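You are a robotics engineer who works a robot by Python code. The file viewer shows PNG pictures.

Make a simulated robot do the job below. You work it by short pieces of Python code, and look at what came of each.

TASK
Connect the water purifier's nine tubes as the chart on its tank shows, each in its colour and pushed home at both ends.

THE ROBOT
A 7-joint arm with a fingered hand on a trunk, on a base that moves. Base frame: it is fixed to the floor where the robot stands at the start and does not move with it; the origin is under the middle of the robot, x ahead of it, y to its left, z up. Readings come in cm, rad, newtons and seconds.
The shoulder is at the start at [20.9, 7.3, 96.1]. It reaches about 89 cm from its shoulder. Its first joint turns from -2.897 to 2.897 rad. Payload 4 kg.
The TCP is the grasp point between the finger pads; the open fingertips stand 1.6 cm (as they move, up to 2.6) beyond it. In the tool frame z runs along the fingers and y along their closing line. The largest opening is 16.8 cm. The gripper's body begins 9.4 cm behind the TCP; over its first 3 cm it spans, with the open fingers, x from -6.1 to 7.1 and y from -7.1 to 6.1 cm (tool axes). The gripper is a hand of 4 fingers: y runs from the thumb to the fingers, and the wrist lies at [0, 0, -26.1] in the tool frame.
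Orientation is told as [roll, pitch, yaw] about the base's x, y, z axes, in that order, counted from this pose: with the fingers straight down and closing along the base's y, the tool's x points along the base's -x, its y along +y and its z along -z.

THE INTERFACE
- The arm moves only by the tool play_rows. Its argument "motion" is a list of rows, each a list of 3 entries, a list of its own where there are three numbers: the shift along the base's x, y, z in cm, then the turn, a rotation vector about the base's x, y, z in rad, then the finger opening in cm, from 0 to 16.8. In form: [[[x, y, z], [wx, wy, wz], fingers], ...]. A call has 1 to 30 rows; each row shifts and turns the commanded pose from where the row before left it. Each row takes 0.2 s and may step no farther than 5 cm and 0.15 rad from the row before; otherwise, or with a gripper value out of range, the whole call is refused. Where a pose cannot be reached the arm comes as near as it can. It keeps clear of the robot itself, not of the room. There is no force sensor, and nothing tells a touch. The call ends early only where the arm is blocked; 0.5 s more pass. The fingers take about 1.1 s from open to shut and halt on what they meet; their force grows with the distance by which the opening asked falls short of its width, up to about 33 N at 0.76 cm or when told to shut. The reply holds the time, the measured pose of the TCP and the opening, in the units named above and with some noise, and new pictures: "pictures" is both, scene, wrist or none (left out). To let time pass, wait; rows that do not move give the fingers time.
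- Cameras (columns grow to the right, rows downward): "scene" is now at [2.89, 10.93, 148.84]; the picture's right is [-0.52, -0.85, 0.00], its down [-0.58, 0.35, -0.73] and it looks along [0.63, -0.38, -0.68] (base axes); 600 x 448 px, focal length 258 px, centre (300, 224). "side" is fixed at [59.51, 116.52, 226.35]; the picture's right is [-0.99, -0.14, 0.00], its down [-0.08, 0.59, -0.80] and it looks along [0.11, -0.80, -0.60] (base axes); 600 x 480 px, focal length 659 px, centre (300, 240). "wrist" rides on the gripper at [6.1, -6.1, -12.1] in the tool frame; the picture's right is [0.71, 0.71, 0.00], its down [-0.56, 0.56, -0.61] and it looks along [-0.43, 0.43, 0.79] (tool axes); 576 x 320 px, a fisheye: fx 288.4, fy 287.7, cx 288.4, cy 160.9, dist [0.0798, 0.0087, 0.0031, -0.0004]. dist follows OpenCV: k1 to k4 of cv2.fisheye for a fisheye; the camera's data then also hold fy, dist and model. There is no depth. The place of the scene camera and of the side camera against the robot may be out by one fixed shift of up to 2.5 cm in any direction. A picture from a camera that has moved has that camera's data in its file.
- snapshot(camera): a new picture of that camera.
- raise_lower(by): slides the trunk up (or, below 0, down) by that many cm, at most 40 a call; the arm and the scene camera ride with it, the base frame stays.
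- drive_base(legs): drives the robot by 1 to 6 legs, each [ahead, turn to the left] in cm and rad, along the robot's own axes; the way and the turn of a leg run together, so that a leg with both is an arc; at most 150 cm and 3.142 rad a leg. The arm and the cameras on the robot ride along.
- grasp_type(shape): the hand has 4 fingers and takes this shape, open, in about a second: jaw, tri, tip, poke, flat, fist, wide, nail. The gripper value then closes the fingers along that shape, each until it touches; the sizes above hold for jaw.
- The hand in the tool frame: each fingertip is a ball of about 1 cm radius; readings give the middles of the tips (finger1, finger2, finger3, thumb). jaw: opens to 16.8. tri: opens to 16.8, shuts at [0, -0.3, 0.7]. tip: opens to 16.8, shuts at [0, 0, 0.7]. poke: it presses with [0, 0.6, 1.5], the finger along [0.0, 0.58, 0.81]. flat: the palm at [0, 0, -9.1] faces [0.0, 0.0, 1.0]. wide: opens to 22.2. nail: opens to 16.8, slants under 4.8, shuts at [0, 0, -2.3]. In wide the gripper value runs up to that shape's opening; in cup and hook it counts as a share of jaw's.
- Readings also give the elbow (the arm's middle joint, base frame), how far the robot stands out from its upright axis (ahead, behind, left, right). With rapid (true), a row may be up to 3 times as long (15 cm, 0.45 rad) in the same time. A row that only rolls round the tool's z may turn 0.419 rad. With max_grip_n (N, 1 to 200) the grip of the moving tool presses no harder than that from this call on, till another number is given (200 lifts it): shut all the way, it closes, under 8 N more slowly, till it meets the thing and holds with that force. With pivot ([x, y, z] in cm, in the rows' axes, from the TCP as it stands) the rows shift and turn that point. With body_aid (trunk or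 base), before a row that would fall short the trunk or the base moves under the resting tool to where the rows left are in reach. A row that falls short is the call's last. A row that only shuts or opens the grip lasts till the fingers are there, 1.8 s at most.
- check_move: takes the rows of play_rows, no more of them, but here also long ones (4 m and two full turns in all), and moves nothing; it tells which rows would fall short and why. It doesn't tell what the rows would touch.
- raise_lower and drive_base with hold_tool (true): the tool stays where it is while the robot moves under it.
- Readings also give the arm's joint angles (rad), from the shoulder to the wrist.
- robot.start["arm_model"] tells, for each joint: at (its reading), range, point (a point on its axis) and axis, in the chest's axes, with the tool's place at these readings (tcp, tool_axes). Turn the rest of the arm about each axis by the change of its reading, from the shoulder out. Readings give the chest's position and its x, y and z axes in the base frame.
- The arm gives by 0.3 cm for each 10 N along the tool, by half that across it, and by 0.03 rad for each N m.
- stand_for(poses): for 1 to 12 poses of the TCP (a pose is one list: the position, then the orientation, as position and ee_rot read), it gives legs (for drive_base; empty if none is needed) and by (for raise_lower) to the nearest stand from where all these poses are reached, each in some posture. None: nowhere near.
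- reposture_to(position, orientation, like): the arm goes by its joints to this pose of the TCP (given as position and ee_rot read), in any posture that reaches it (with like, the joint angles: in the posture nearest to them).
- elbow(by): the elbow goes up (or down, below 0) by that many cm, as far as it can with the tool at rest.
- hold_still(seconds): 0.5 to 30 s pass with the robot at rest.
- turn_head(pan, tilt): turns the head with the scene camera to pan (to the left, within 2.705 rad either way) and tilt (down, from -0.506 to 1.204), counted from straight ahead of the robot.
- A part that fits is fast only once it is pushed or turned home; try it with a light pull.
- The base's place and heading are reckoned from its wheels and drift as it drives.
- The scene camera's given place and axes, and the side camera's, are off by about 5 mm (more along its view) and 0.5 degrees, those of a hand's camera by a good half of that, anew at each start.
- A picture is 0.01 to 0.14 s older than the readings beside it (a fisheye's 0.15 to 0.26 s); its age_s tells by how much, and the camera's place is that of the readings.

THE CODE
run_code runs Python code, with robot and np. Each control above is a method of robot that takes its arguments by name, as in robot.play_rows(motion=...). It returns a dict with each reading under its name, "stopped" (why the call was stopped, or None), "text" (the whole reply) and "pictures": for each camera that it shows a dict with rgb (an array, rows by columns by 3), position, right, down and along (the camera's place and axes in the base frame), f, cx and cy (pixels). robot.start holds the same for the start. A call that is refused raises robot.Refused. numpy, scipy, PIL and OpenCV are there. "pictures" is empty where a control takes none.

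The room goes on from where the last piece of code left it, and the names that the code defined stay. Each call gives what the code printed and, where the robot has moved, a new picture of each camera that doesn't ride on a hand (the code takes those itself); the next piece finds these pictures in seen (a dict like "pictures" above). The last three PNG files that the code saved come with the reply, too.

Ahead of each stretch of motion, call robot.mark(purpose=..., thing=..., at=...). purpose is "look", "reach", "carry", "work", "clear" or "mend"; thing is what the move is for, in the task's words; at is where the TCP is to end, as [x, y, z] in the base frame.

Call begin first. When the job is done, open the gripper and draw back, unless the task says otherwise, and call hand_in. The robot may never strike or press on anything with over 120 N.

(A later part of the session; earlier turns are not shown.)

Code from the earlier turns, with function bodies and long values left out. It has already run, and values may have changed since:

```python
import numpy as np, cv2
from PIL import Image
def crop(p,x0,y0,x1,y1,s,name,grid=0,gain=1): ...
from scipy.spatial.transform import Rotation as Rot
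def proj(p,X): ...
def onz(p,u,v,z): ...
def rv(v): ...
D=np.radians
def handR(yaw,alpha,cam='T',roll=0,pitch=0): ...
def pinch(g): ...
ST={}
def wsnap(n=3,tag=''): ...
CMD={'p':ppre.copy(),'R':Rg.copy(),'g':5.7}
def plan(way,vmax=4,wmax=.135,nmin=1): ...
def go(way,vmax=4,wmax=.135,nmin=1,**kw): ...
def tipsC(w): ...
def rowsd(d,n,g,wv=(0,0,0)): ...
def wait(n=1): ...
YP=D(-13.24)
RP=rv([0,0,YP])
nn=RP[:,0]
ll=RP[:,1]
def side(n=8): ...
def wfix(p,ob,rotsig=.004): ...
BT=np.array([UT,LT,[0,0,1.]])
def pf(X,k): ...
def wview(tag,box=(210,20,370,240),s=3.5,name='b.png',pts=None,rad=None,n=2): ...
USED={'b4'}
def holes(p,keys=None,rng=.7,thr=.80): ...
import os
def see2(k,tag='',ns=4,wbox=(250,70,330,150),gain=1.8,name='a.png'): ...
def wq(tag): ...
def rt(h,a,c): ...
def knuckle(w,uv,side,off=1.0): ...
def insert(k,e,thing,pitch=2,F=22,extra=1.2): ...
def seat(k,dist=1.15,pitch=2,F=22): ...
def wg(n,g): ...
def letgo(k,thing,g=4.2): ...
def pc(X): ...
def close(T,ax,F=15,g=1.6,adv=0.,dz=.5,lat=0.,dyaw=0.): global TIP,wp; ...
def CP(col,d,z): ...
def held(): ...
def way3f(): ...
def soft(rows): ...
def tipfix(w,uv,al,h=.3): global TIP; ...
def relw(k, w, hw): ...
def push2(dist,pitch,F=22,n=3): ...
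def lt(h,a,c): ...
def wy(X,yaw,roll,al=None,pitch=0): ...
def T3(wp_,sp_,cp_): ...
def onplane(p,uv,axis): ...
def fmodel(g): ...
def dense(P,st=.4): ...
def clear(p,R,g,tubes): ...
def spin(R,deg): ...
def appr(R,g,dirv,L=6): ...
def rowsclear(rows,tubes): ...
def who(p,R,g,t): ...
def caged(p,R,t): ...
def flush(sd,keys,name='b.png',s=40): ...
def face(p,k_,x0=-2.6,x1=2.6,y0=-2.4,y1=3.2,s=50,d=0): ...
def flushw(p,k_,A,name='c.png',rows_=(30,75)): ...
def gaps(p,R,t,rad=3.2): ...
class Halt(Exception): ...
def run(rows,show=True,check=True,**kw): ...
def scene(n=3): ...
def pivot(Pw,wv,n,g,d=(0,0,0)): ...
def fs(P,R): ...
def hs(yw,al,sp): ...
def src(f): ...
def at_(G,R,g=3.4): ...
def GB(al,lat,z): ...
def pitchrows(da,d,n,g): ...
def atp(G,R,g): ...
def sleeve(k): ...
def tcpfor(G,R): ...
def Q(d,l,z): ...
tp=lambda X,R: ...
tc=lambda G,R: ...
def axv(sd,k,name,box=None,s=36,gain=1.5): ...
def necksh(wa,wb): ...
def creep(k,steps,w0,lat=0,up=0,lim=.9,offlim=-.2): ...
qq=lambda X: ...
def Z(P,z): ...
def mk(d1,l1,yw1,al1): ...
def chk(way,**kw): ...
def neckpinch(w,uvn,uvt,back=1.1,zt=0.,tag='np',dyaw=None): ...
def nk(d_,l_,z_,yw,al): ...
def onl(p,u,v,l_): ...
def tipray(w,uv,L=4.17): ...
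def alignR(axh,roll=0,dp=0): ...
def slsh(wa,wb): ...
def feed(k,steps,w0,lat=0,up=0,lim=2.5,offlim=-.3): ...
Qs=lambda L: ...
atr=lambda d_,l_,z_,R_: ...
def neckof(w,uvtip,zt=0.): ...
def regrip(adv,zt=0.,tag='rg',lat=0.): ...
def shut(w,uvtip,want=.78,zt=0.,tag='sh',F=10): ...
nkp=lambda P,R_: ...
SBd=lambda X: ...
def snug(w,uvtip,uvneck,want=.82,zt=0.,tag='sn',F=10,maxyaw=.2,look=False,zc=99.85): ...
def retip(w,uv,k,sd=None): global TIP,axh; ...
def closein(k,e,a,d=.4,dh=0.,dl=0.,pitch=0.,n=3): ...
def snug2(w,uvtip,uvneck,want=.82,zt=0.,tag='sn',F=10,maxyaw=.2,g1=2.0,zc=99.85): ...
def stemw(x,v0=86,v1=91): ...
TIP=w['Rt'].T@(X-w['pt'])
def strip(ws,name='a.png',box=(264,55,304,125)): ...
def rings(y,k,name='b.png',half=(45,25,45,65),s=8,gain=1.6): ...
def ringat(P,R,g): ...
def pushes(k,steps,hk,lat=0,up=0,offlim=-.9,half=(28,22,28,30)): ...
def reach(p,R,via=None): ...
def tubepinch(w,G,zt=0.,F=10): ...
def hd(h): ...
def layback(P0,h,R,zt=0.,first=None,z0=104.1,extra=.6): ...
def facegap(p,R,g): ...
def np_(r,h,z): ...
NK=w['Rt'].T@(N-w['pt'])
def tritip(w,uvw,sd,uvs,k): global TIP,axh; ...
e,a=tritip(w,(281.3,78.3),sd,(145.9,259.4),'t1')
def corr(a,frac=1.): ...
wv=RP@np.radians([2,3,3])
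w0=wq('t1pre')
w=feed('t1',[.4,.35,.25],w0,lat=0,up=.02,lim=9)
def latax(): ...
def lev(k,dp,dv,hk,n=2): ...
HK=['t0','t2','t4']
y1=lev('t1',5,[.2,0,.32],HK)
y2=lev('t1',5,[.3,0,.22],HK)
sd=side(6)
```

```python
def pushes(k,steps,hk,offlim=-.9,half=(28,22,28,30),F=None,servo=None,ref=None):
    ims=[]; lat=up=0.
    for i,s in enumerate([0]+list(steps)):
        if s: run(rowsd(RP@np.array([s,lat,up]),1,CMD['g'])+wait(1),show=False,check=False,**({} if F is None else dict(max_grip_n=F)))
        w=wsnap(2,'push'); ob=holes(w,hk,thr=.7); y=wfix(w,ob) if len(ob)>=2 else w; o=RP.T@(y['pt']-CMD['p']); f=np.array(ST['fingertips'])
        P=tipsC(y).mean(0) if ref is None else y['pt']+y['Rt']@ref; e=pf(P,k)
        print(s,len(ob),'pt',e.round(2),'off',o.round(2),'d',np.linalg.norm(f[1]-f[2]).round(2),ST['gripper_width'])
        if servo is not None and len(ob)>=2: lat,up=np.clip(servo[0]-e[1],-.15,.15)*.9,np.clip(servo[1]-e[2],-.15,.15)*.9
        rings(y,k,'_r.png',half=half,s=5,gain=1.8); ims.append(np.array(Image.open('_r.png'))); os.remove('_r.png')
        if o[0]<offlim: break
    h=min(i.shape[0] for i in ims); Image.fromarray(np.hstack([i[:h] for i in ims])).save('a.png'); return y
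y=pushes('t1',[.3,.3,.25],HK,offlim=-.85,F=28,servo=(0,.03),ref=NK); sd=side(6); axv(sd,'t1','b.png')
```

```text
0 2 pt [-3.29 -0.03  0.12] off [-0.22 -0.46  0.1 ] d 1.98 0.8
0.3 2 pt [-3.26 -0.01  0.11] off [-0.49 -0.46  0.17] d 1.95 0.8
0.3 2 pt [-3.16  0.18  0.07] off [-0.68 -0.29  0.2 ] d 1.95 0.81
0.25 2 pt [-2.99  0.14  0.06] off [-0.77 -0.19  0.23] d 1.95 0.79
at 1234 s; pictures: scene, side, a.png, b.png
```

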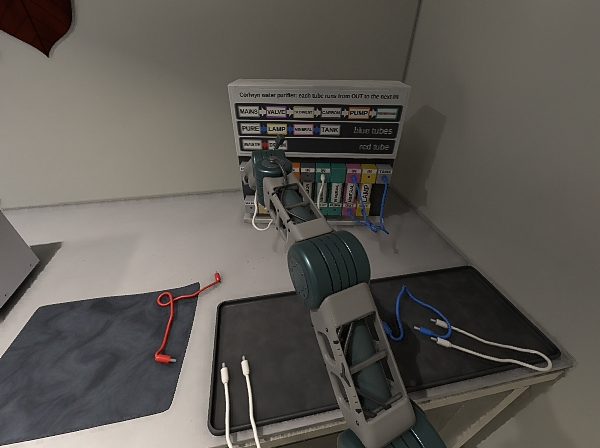

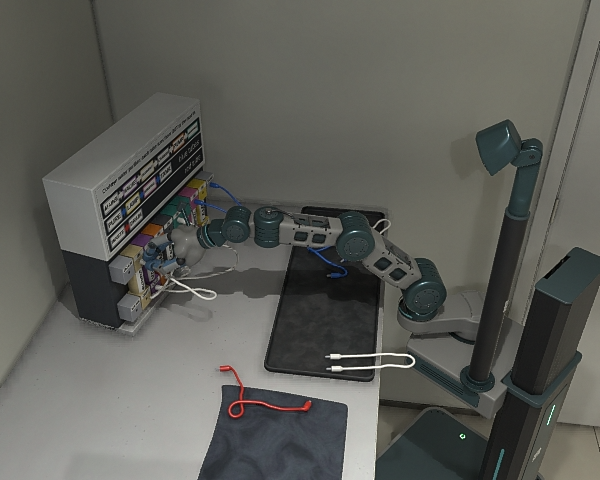

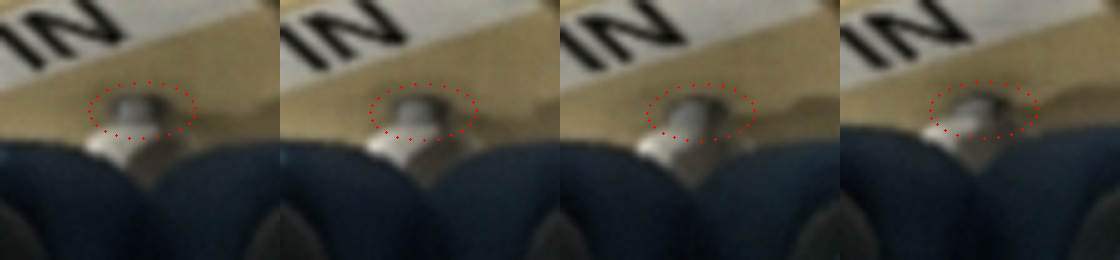

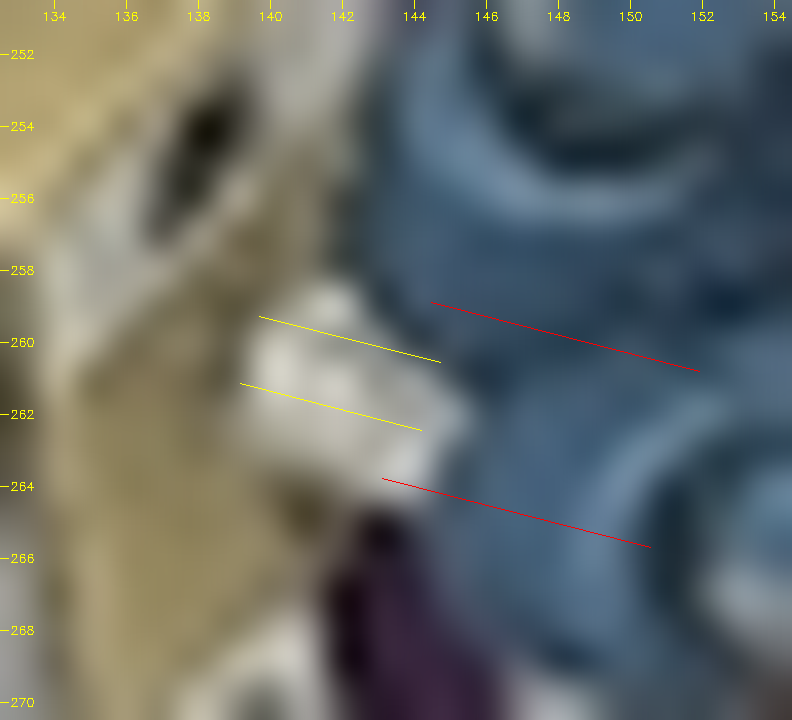

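```python
run(rowsd(-ll*.25,1,.5)+wait(1),show=False,check=False)
y=pushes('t1',[.2,.2],HK,offlim=-1.1,F=32,servo=(-.03,.03),ref=NK); sd=side(6); axv(sd,'t1','b.png'); print((np.array(ST['fingertips'])@BT.T).round(2).tolist())
```

```text
0 2 pt [-2.72 -0.18  0.02] off [-0.5  -0.26  0.19] d 2.04 0.79
0.2 2 pt [-2.69 -0.18  0.03] off [-0.67 -0.39  0.19] d 2.04 0.79
0.2 2 pt [-2.58 -0.07  0.1 ] off [-0.76 -0.41  0.27] d 1.93 0.79
[[0.78, -0.83, 0.45], [-0.85, -0.92, 0.64], [-0.99, 1.0, 0.58], [0.73, 0.8, 0.62]]
at 1236 s; pictures: scene, side, a.png, b.png
```

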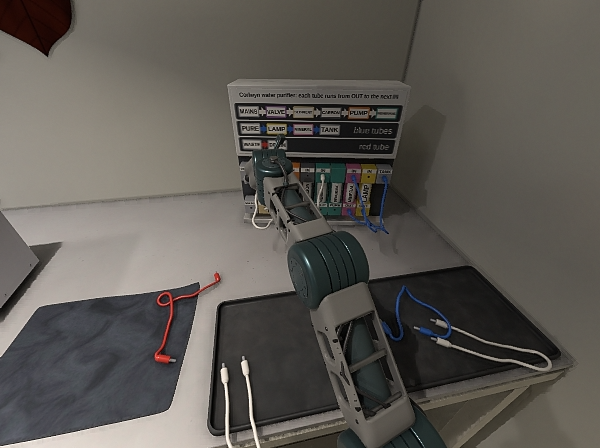

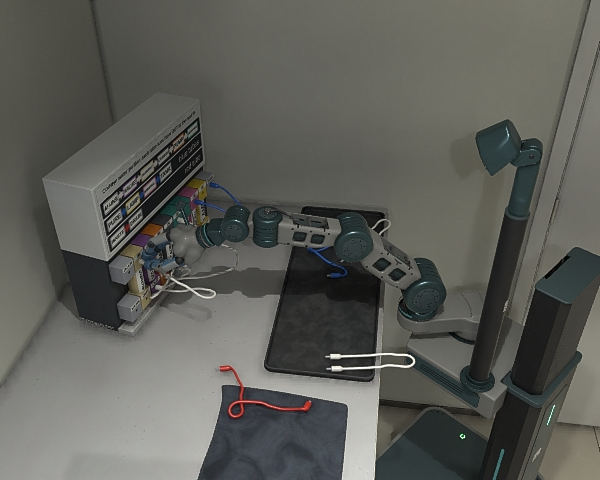

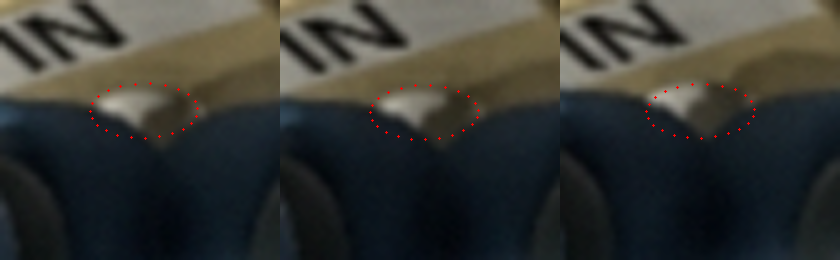

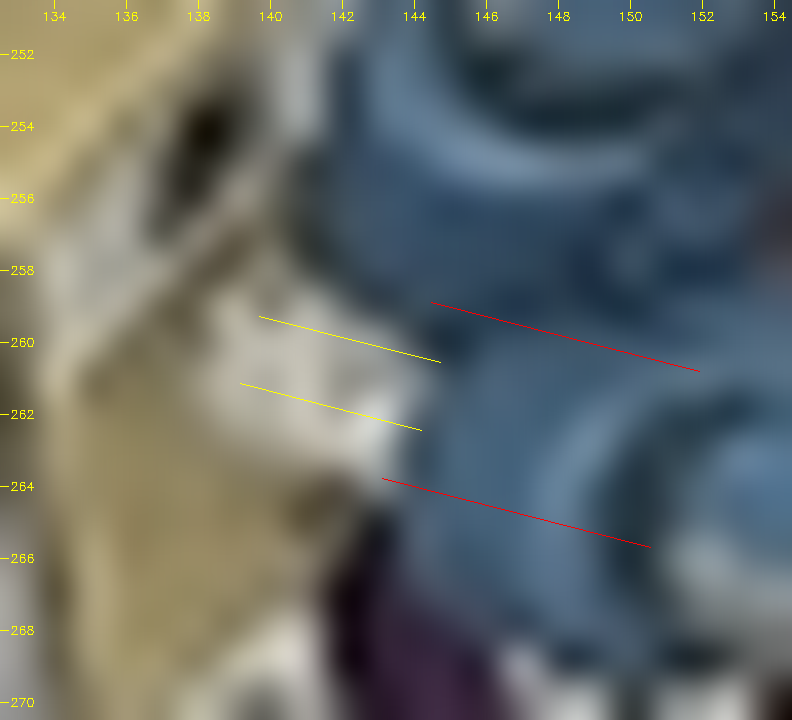

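```python
run(rowsd(-nn*.65+ll*.1,1,.5)+rowsd(-nn*.7,2,.5)+wait(1),max_grip_n=8,show=False,check=False)
y=pushes('t1',[],HK,half=(40,25,40,45),ref=NK); sd=side(6); axv(sd,'t1','b.png')
```

```text
0 2 pt [-2.96 -0.23 -0.09] off [ 0.19 -0.68  0.07] d 1.89 0.69
at 1237 s; pictures: scene, side, a.png, b.png
```

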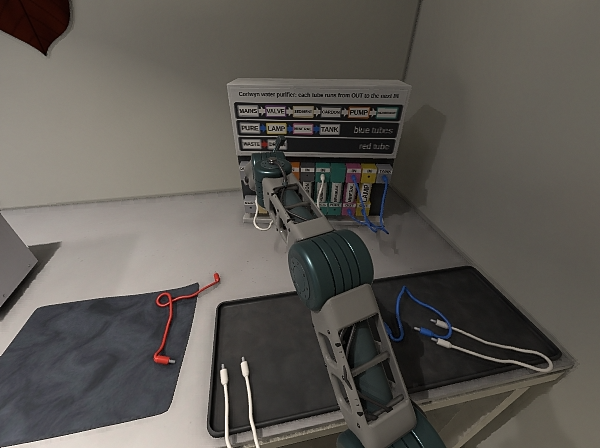

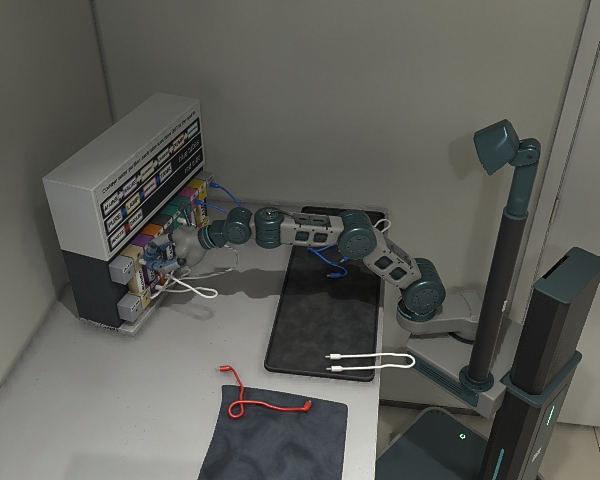

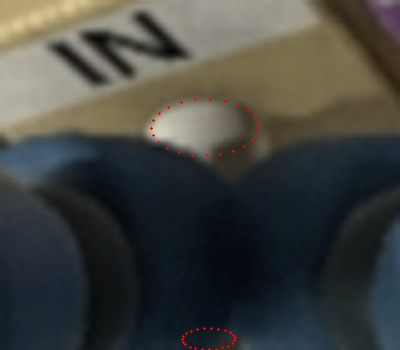

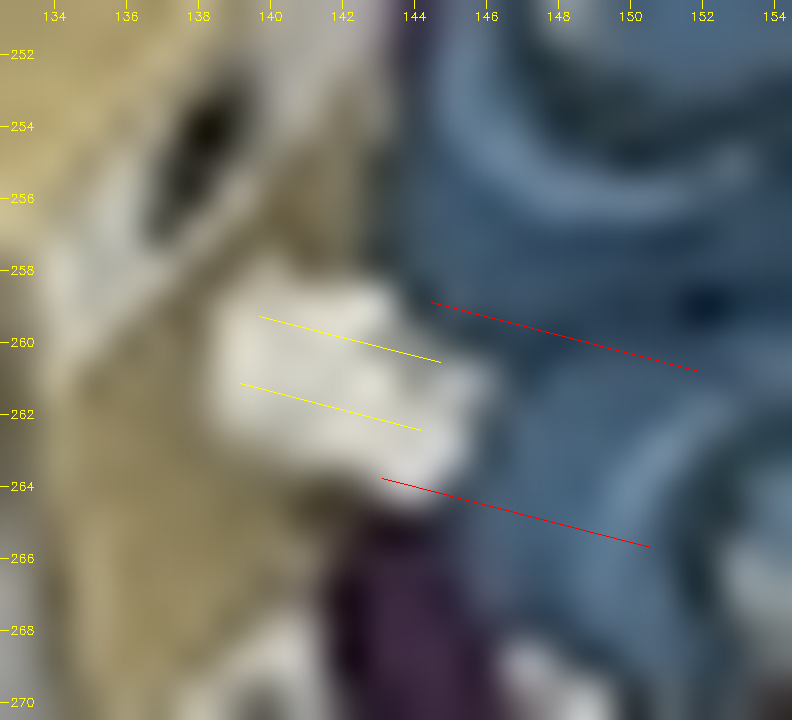

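```python
USED.add('t1')
sc=scene(8); crop(sc,360,270,570,390,6,'a.png',grid=10,gain=1.6); sd=side(8); crop(sd,290,205,400,290,11,'b.png',grid=10,gain=1.6)
crop(sc,225,160,410,250,7,'c.png',grid=10,gain=1.5)
```

```text
at 1237 s; pictures: a.png, b.png, c.png
```

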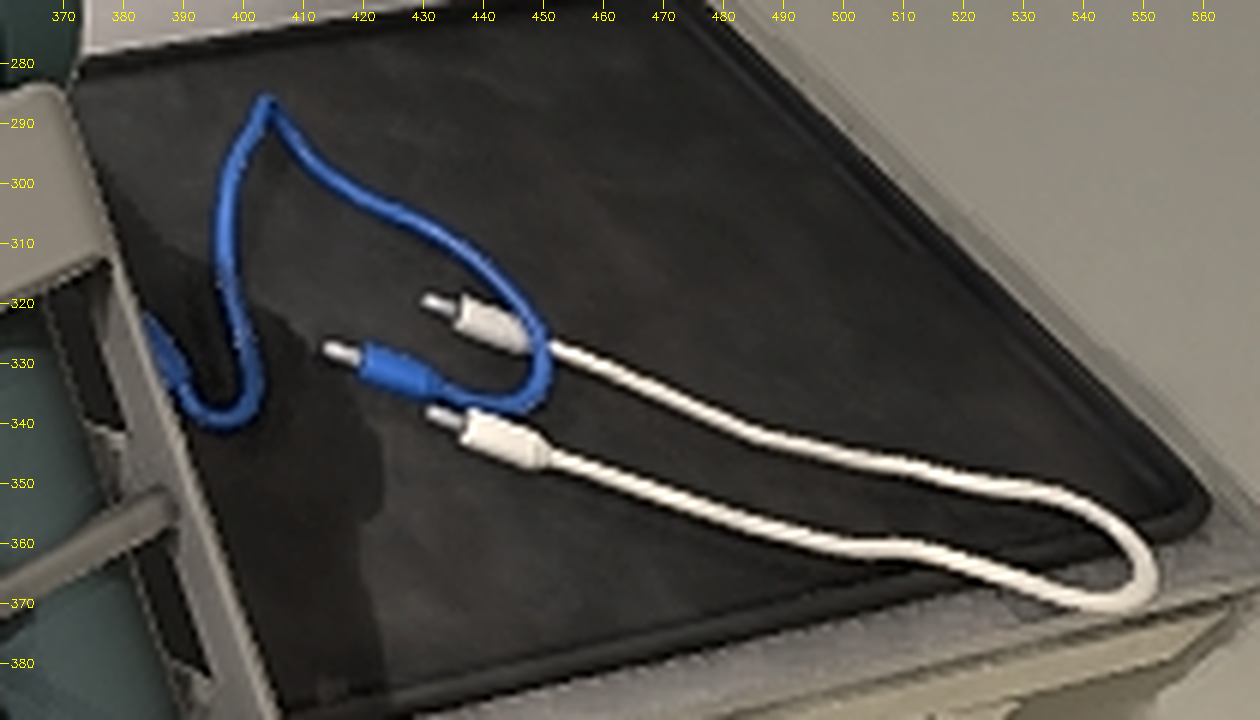

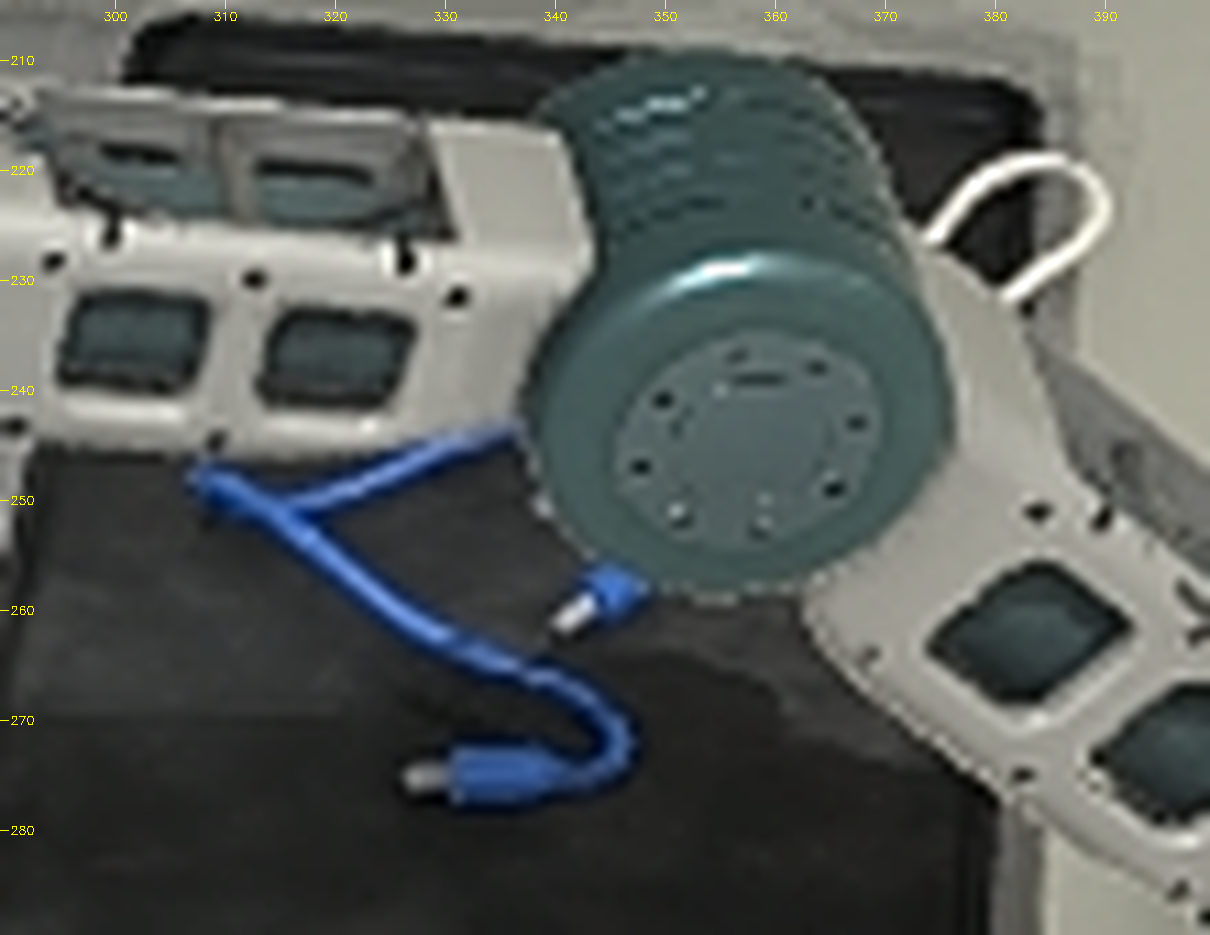

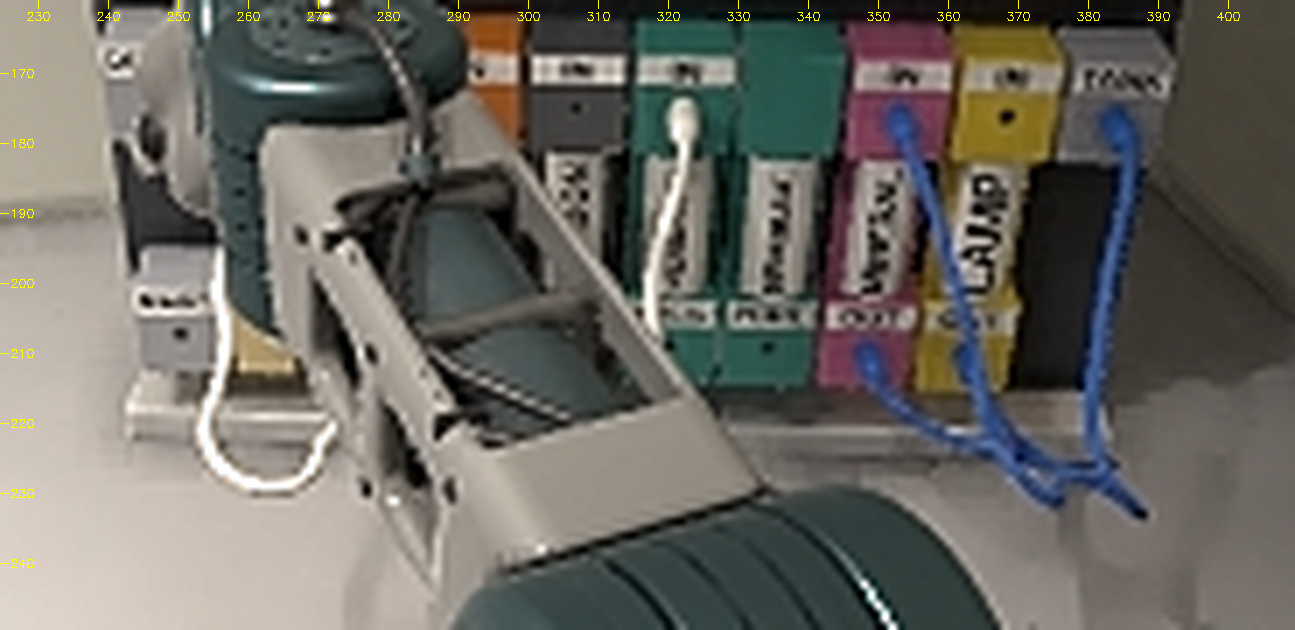

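```python
p0=robot.start['pictures']; print(list(p0))
crop(p0['side'],250,195,440,420,5,'a.png',grid=20,gain=1.5)
Image.fromarray(cv2.resize(p0['scene']['rgb'],None,fx=2,fy=2,interpolation=cv2.INTER_CUBIC)).save('b.png')
```

```text
['scene', 'wrist', 'side']
at 1237 s; pictures: a.png, b.png
```

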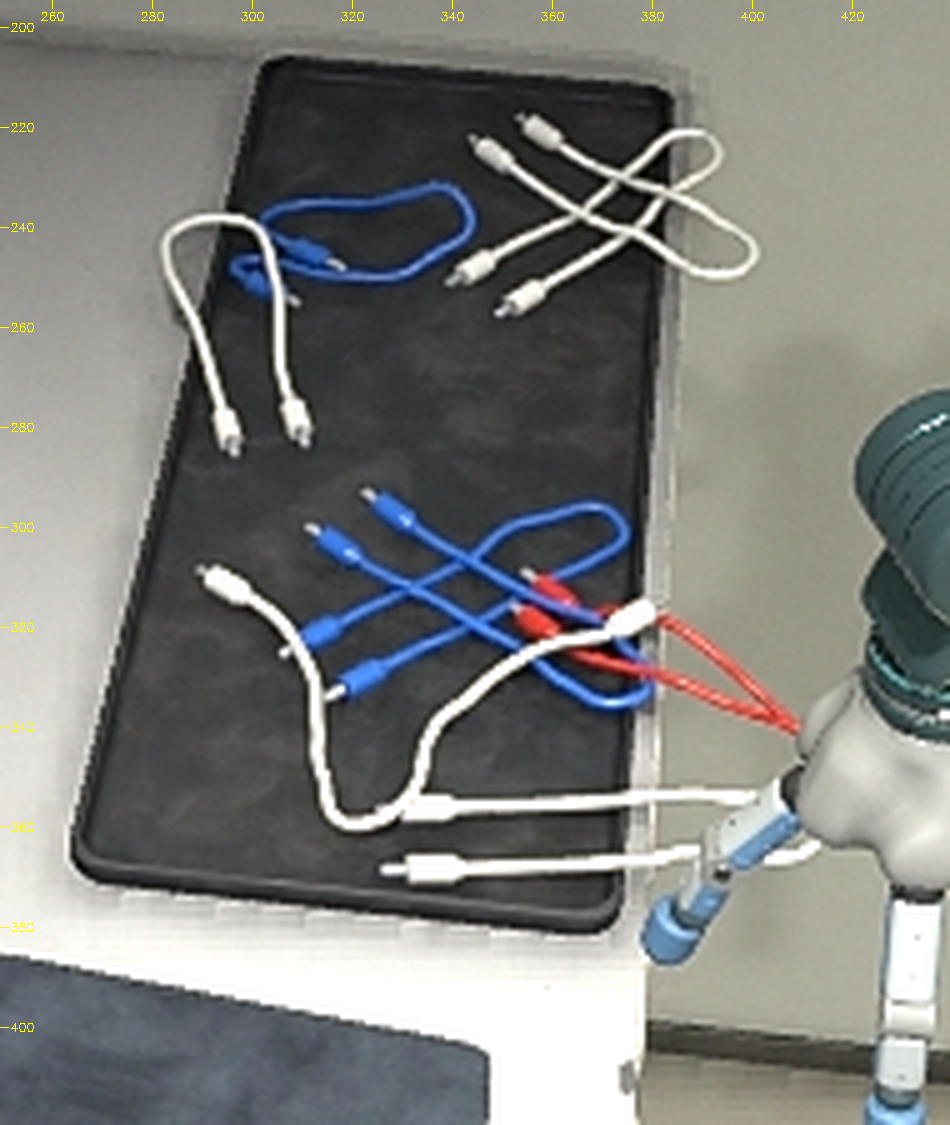

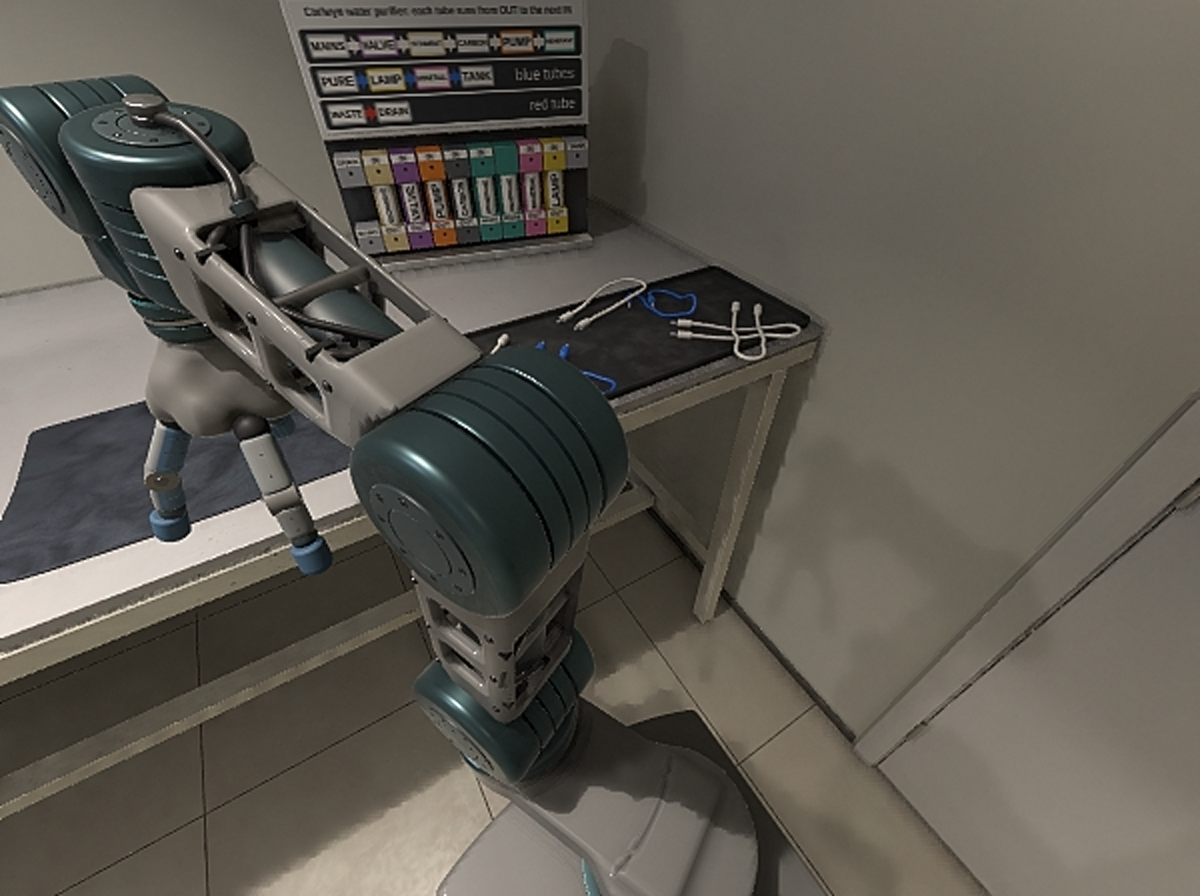

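```python
T=onz(sd,326.3,275.2,100.15); N=onz(sd,340.8,275.1,100.15); print(T,N,np.linalg.norm(T-N))
for uv in [(344,274.5),(346,272),(343,268),(336,265),(326,260.5),(316,252),(308,247.5)]: print(uv,onz(sd,*uv,99.8).round(1))
a=(T-N)/np.linalg.norm(T-N); hw=np.arctan2(a[1],a[0]); print(np.degrees(hw))
Rg=handR(hw,D(43)); pg=at_(Z(N-1.0*a,102.4),Rg,3.0)
R0=CMD['R']; p0_=CMD['p']; zb=-R0[:,2]; up=R0@(BT.T@np.array([1.,0,0]))
R1=handR(YP,D(26),roll=D(20)); R2=handR(YP,D(28),roll=D(5)); R3=handR(D(-4),D(40))
way=[(p0_+zb*2.5+up*2.3,R0,3.4),(Q(13,6,126),R1,3.4),(Q(30,-10,122),R2,3.2),(pg+[3.5,.5,7],R3,3.0),(pg,Rg,3.0)]
print(chk(way,vmax=4,wmax=.12))
```

```text
[ 69.28 -33.37 100.15] [ 65.02 -33.98 100.15] 4.298050544119397
(344, 274.5) [ 64.1 -34.8  99.8]
(346, 272) [ 63.6 -36.   99.8]
(343, 268) [ 64.6 -37.8  99.8]
(336, 265) [ 66.8 -39.   99.8]
(326, 260.5) [ 70.1 -40.8  99.8]
(316, 252) [ 73.5 -44.6  99.8]
(308, 247.5) [ 76.3 -46.6  99.8]
8.055990396532719
ok
at 1237 s; pictures: scene, side
```

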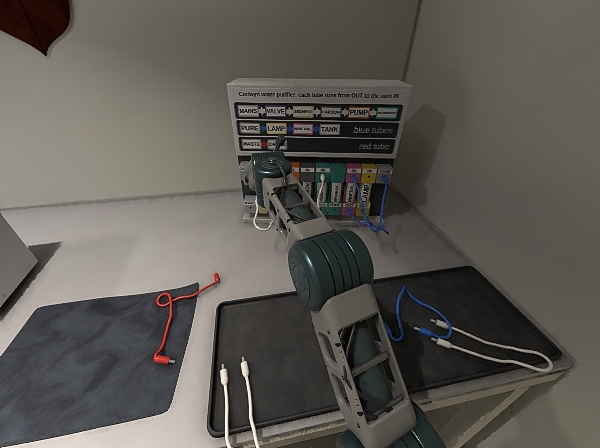

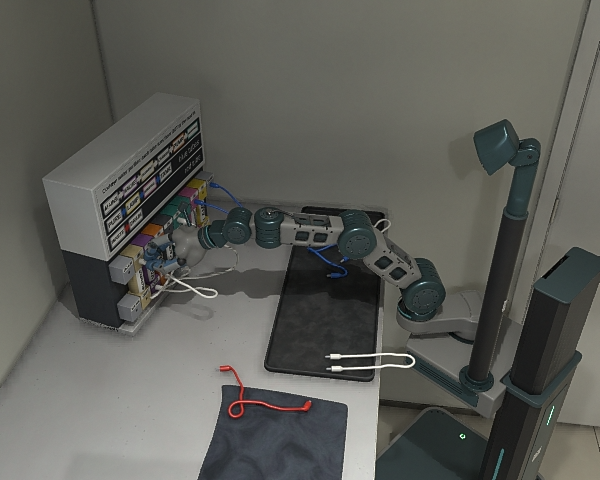

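```python
robot.mark(purpose='clear',thing='white tube at SEDIMENT IN',at=[float(x) for x in Q(13,6,126)])
run(rowsd(-nn*.1+ll*.15,1,3.4),show=False,check=False)
robot.mark(purpose='reach',thing='blue tube plug (neck)',at=[float(x) for x in pg])
rows=plan(way,4,.12); print(len(rows)); run(rows); run(wait(1),show=False)
w=wview('n1',box=(200,20,400,230),s=4); print(tipsC(w).round(2),np.degrees(Rot.from_matrix(w['Rt']@CMD['R'].T).as_rotvec()),w['pt']-CMD['p'])
sd=side(10); flush(sd,['t1','b2','t3','b3'],'a.png')
```

```text
18
t 1246.1 p [64.29, -34.72, 104.15] e [-0.644, 0.547, 2.314] g 3.11 q [1.014, -1.888, -0.316, 2.522, 0.07, 0.117, 2.403] chest [22.04, -21.4, 109.93]  
[[ 66.35 -36.15 105.08]
 [ 63.93 -36.62 102.52]
 [ 63.42 -33.03 102.45]
 [ 65.85 -32.76 105.04]] [-0.3  -0.08  0.1 ] [-0.27 -0.69  0.09]
at 1246 s; pictures: scene, side, b.png, a.png
```

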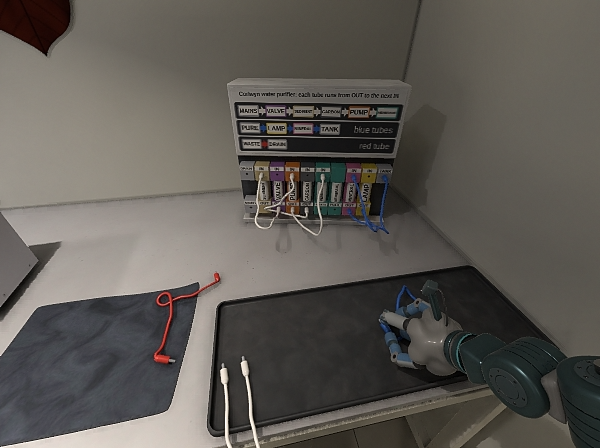

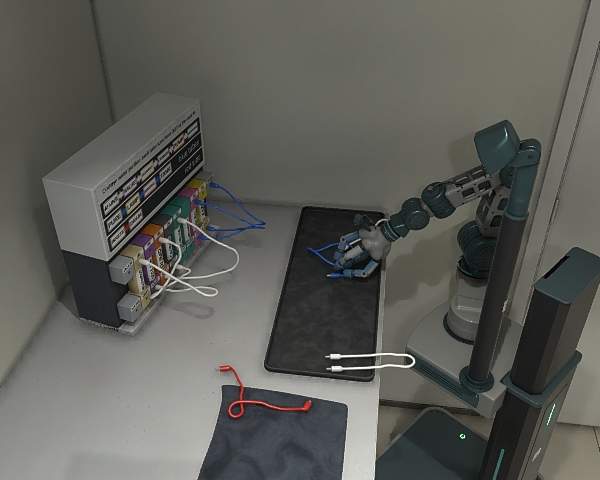

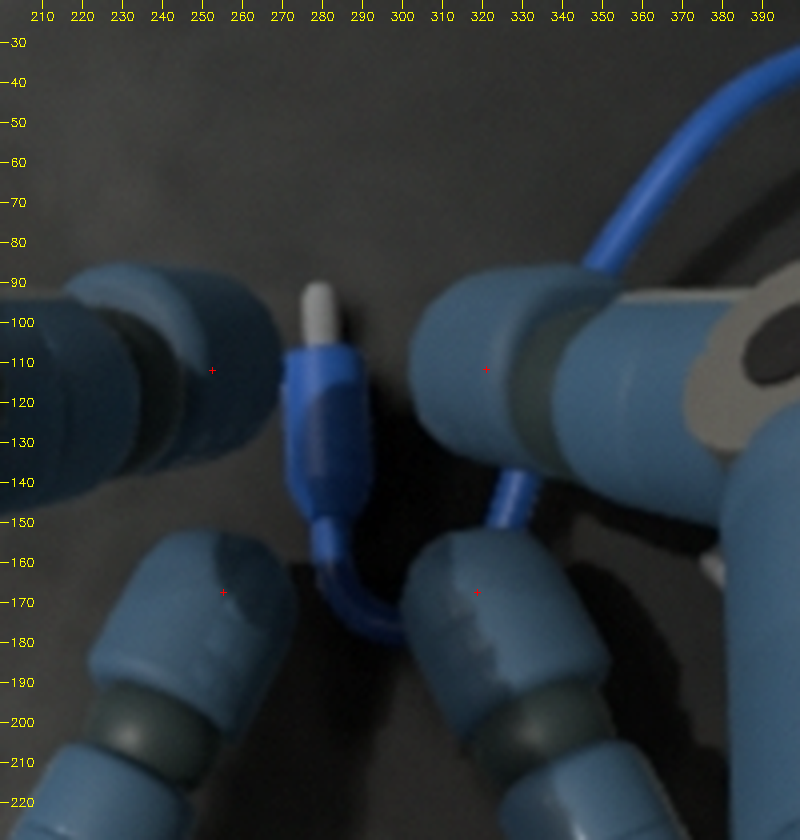

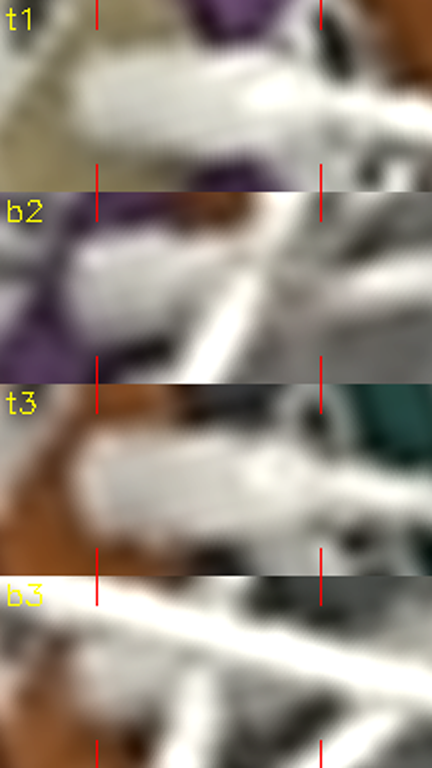

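```python
T=onz(w,279.2,90,100.15); B=onz(w,282,149,100.1); a=(T-B); print(np.linalg.norm(a)); a[2]=0; a/=np.linalg.norm(a); N=T-4.15*a
for uv in [(283,162),(290,174),(300,177),(326,150),(329,138),(348,88)]: print(uv,((onz(w,*uv,99.8)-N)@np.array([a,[-a[1],a[0],0]]).T).round(2))
R0=CMD['R']; z=R0[:,2]; dy=(np.arctan2(a[1],a[0])-np.arctan2(z[1],z[0])); print(np.degrees(dy)); R=rv([0,0,dy])@R0; g0=CMD['g']
off=(w['pt']+w['Rt']@pinch(g0))-(CMD['p']+R0@pinch(g0)); print(off); off[2]=0; P=N-.5*a-off
pa=at_(Z(P,101.4),R,2.2); p1=at_(Z(P,100.42),R,2.2)
run(rowsd(pa-CMD['p'],1,2.2,(0,0,dy))+wg(1,2.2)+rowsd(p1-pa,2,2.2)+wg(1,2.2),show=False,check=False)
w=wview('n2',box=(220,40,360,220),s=5); print(tipsC(w).round(2))
```

```text
4.17232743720362
(283, 162) [-0.85 -0.02]
(290, 174) [-1.67 -0.45]
(300, 177) [-1.91 -1.09]
(326, 150) [-0.17 -2.95]
(329, 138) [ 0.65 -3.22]
(348, 88) [ 4.28 -4.91]
3.071089457478522
[-0.27 -0.7   0.09]
[[ 66.84 -35.25 102.6 ]
 [ 64.92 -35.44 100.64]
 [ 64.51 -32.97 100.47]
 [ 66.43 -32.35 102.58]]
at 1248 s; pictures: scene, side, b.png
```

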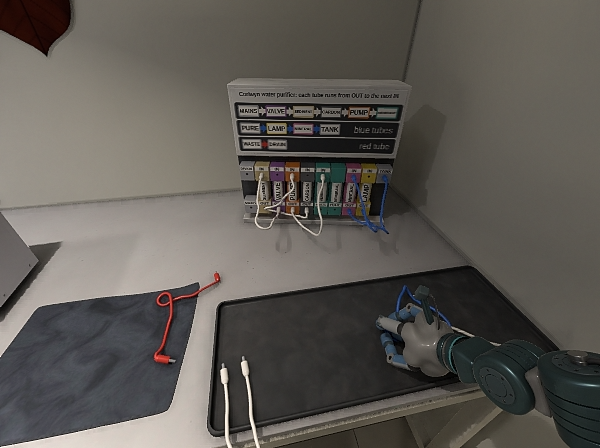

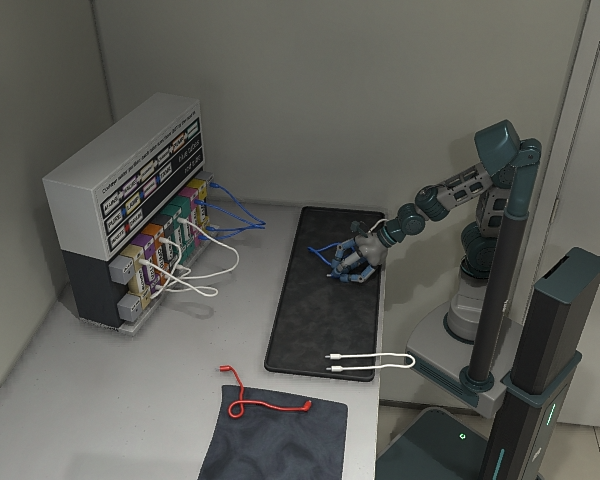

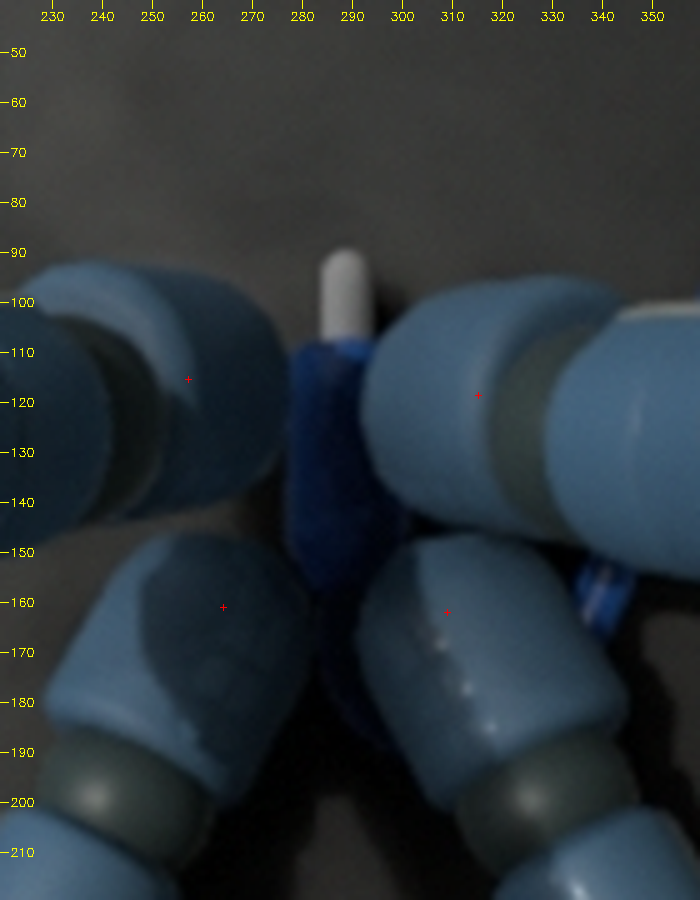

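```python
R=CMD['R']; P0=CMD['p']+R@pinch(2.2); p2=at_(Z(P0-a*.28,100.27),R,.5); d=p2-CMD['p']
run(rowsd(d,1,.5)+wg(3,.5),max_grip_n=10,show=False,check=False); held()
w=wview('n3',box=(230,50,350,200),s=5); print(tipsC(w)[:,2].round(2),(np.array(ST['fingertips'])@BT.T).round(2).tolist())
```

```text
t 1248.8 d 1.95 g 0.97
[101.94 100.59 100.45 101.94] [[0.85, -0.82, 0.58], [-0.98, -0.96, 0.58], [-1.05, 0.98, 0.69], [0.82, 0.85, 0.52]]
at 1249 s; pictures: scene, side, b.png
```

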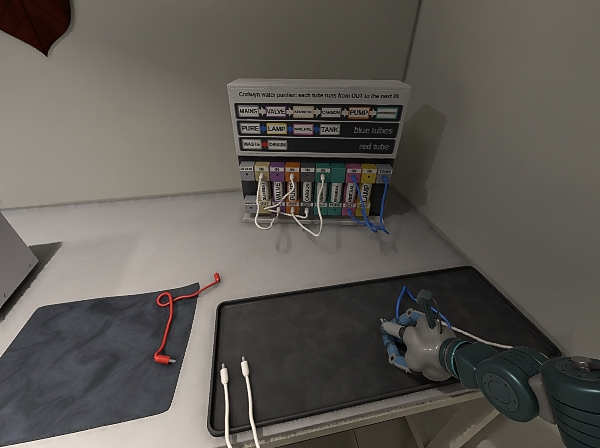

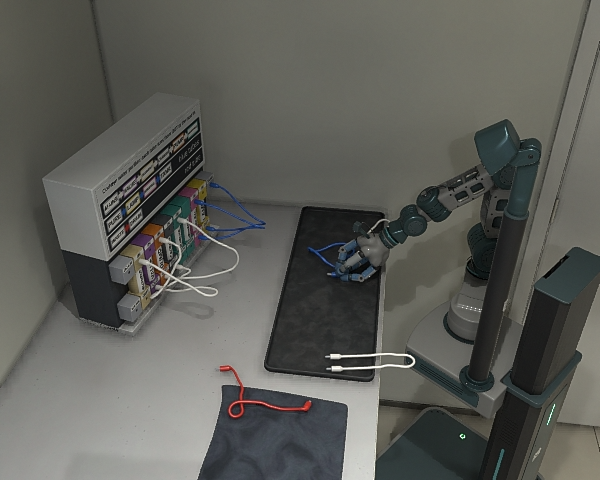

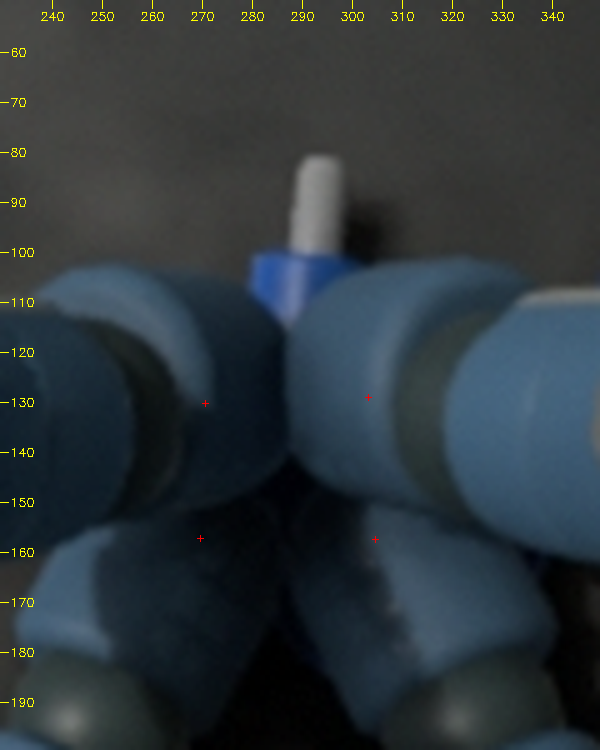

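```python
N,a,al=neckof(w,(293.7,80.5),.4); NK=w['Rt'].T@(N-w['pt']); NK=BT.T@((BT@NK)*[1,.2,1]); e,a=retip(w,(293.7,80.5),'b6')
robot.mark(purpose='carry',thing='blue tube plug to PURE (b6)',at=[float(x) for x in Q(6,-15,107)])
run(rowsd(np.array([.5,.3,3.2]),4,.5)+wait(1),show=False); held()
w=wview('n4',box=(200,20,400,230),s=4); sd=side(6); crop(sd,295,225,385,295,11,'a.png',grid=10,gain=1.6); print(proj(sd,w['pt']+w['Rt']@TIP))
```

```text
neck ahead of tips 0.64 h 0.37 hand [-0.86 -0.38  1.36]
tip [-40.15  -8.9   -5.87] axis [0.94 0.35 0.01] side None
t 1250.1 d 1.95 g 0.89
[326.52 267.95]
at 1250 s; pictures: scene, side, b.png, a.png
```

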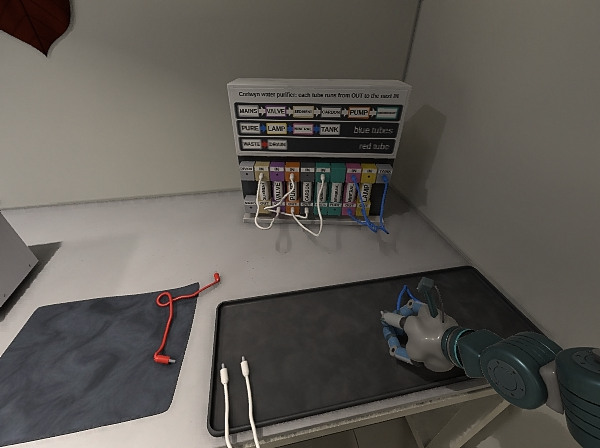

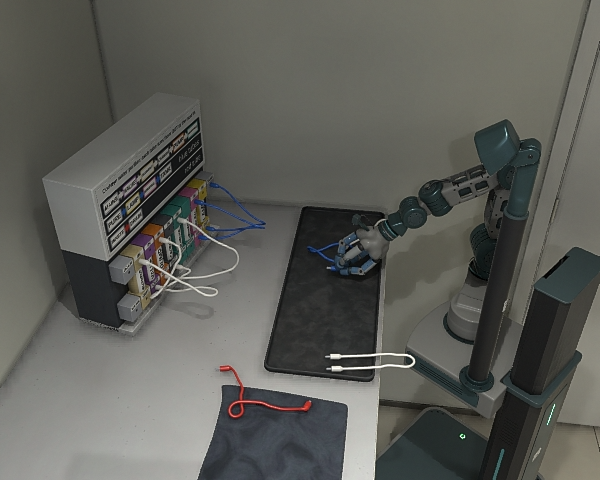

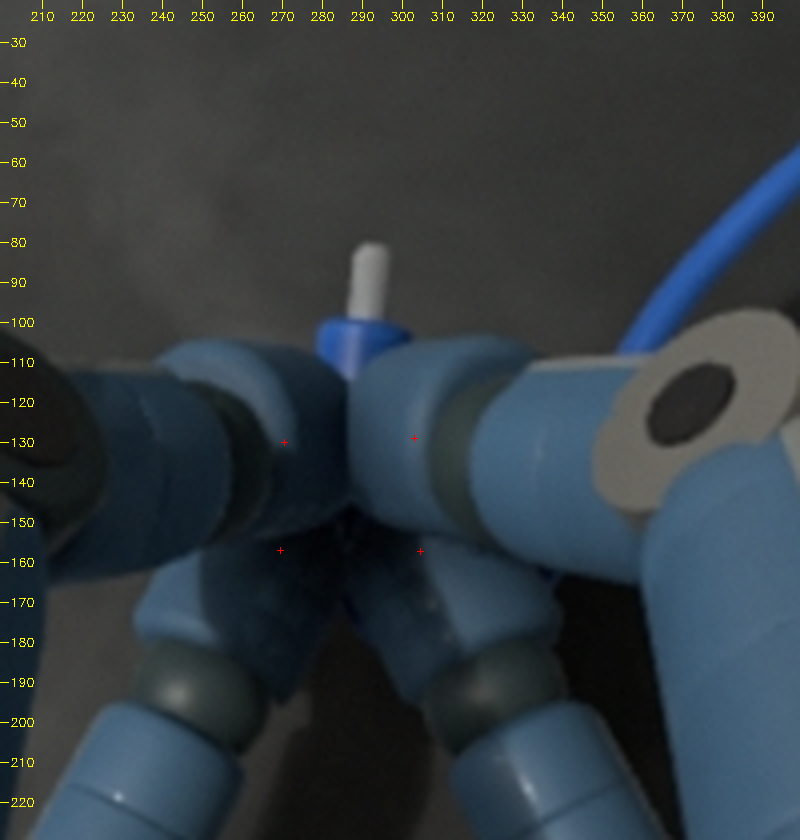

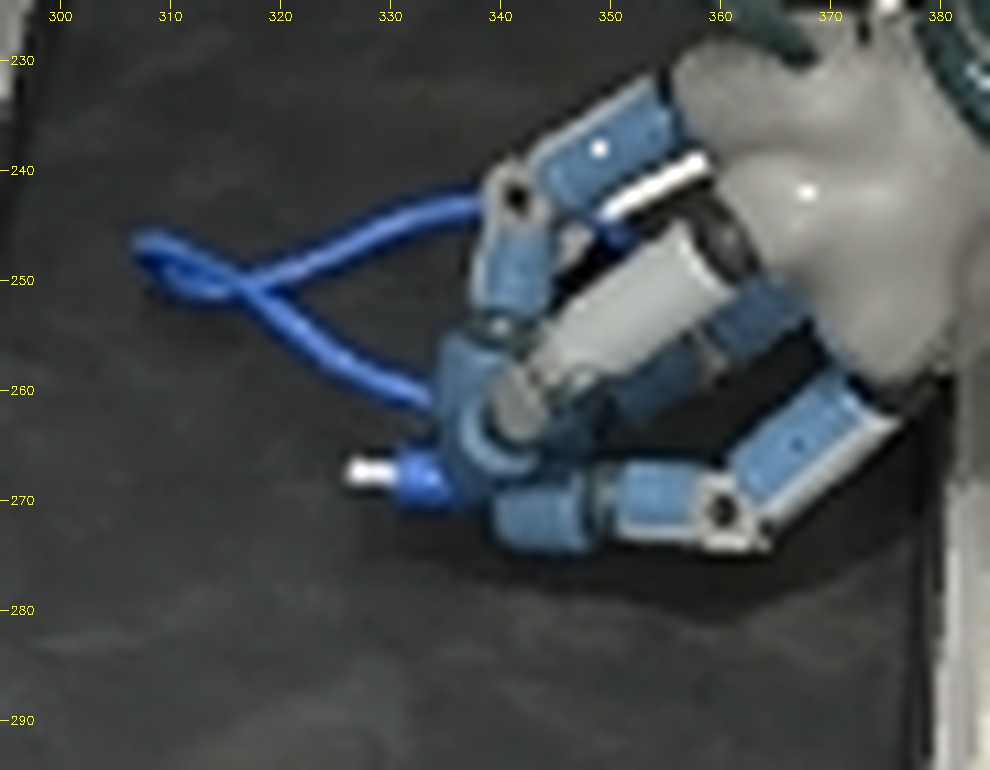

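```python
e,a=tritip(w,(292.3,82),sd,(326.5,267.4),'b6')
R0=CMD['R']; R1=handR(D(0),D(42)); 
go([(CMD['p']+[1.5,1.5,4],R0,.5),(CMD['p']+[7,4.5,7.5],R1,.5)],vmax=1.6,wmax=.06,show=False); run(wait(1),show=False); held()
w=wview('n5',box=(200,20,400,230),s=4); sd=side(6); crop(sd,270,215,385,295,9,'a.png',grid=10,gain=1.6); print(proj(sd,w['pt']+w['Rt']@TIP))
```

```text
tip [-40.12  -8.35  -3.  ] res [0.06, 0.06] len 4.02 axis [0.93 0.36 0.05] rel 46.2 -3.5
t 1253.2 d 1.93 g 0.47
[300.64 252.52]
at 1253 s; pictures: scene, side, b.png, a.png
```

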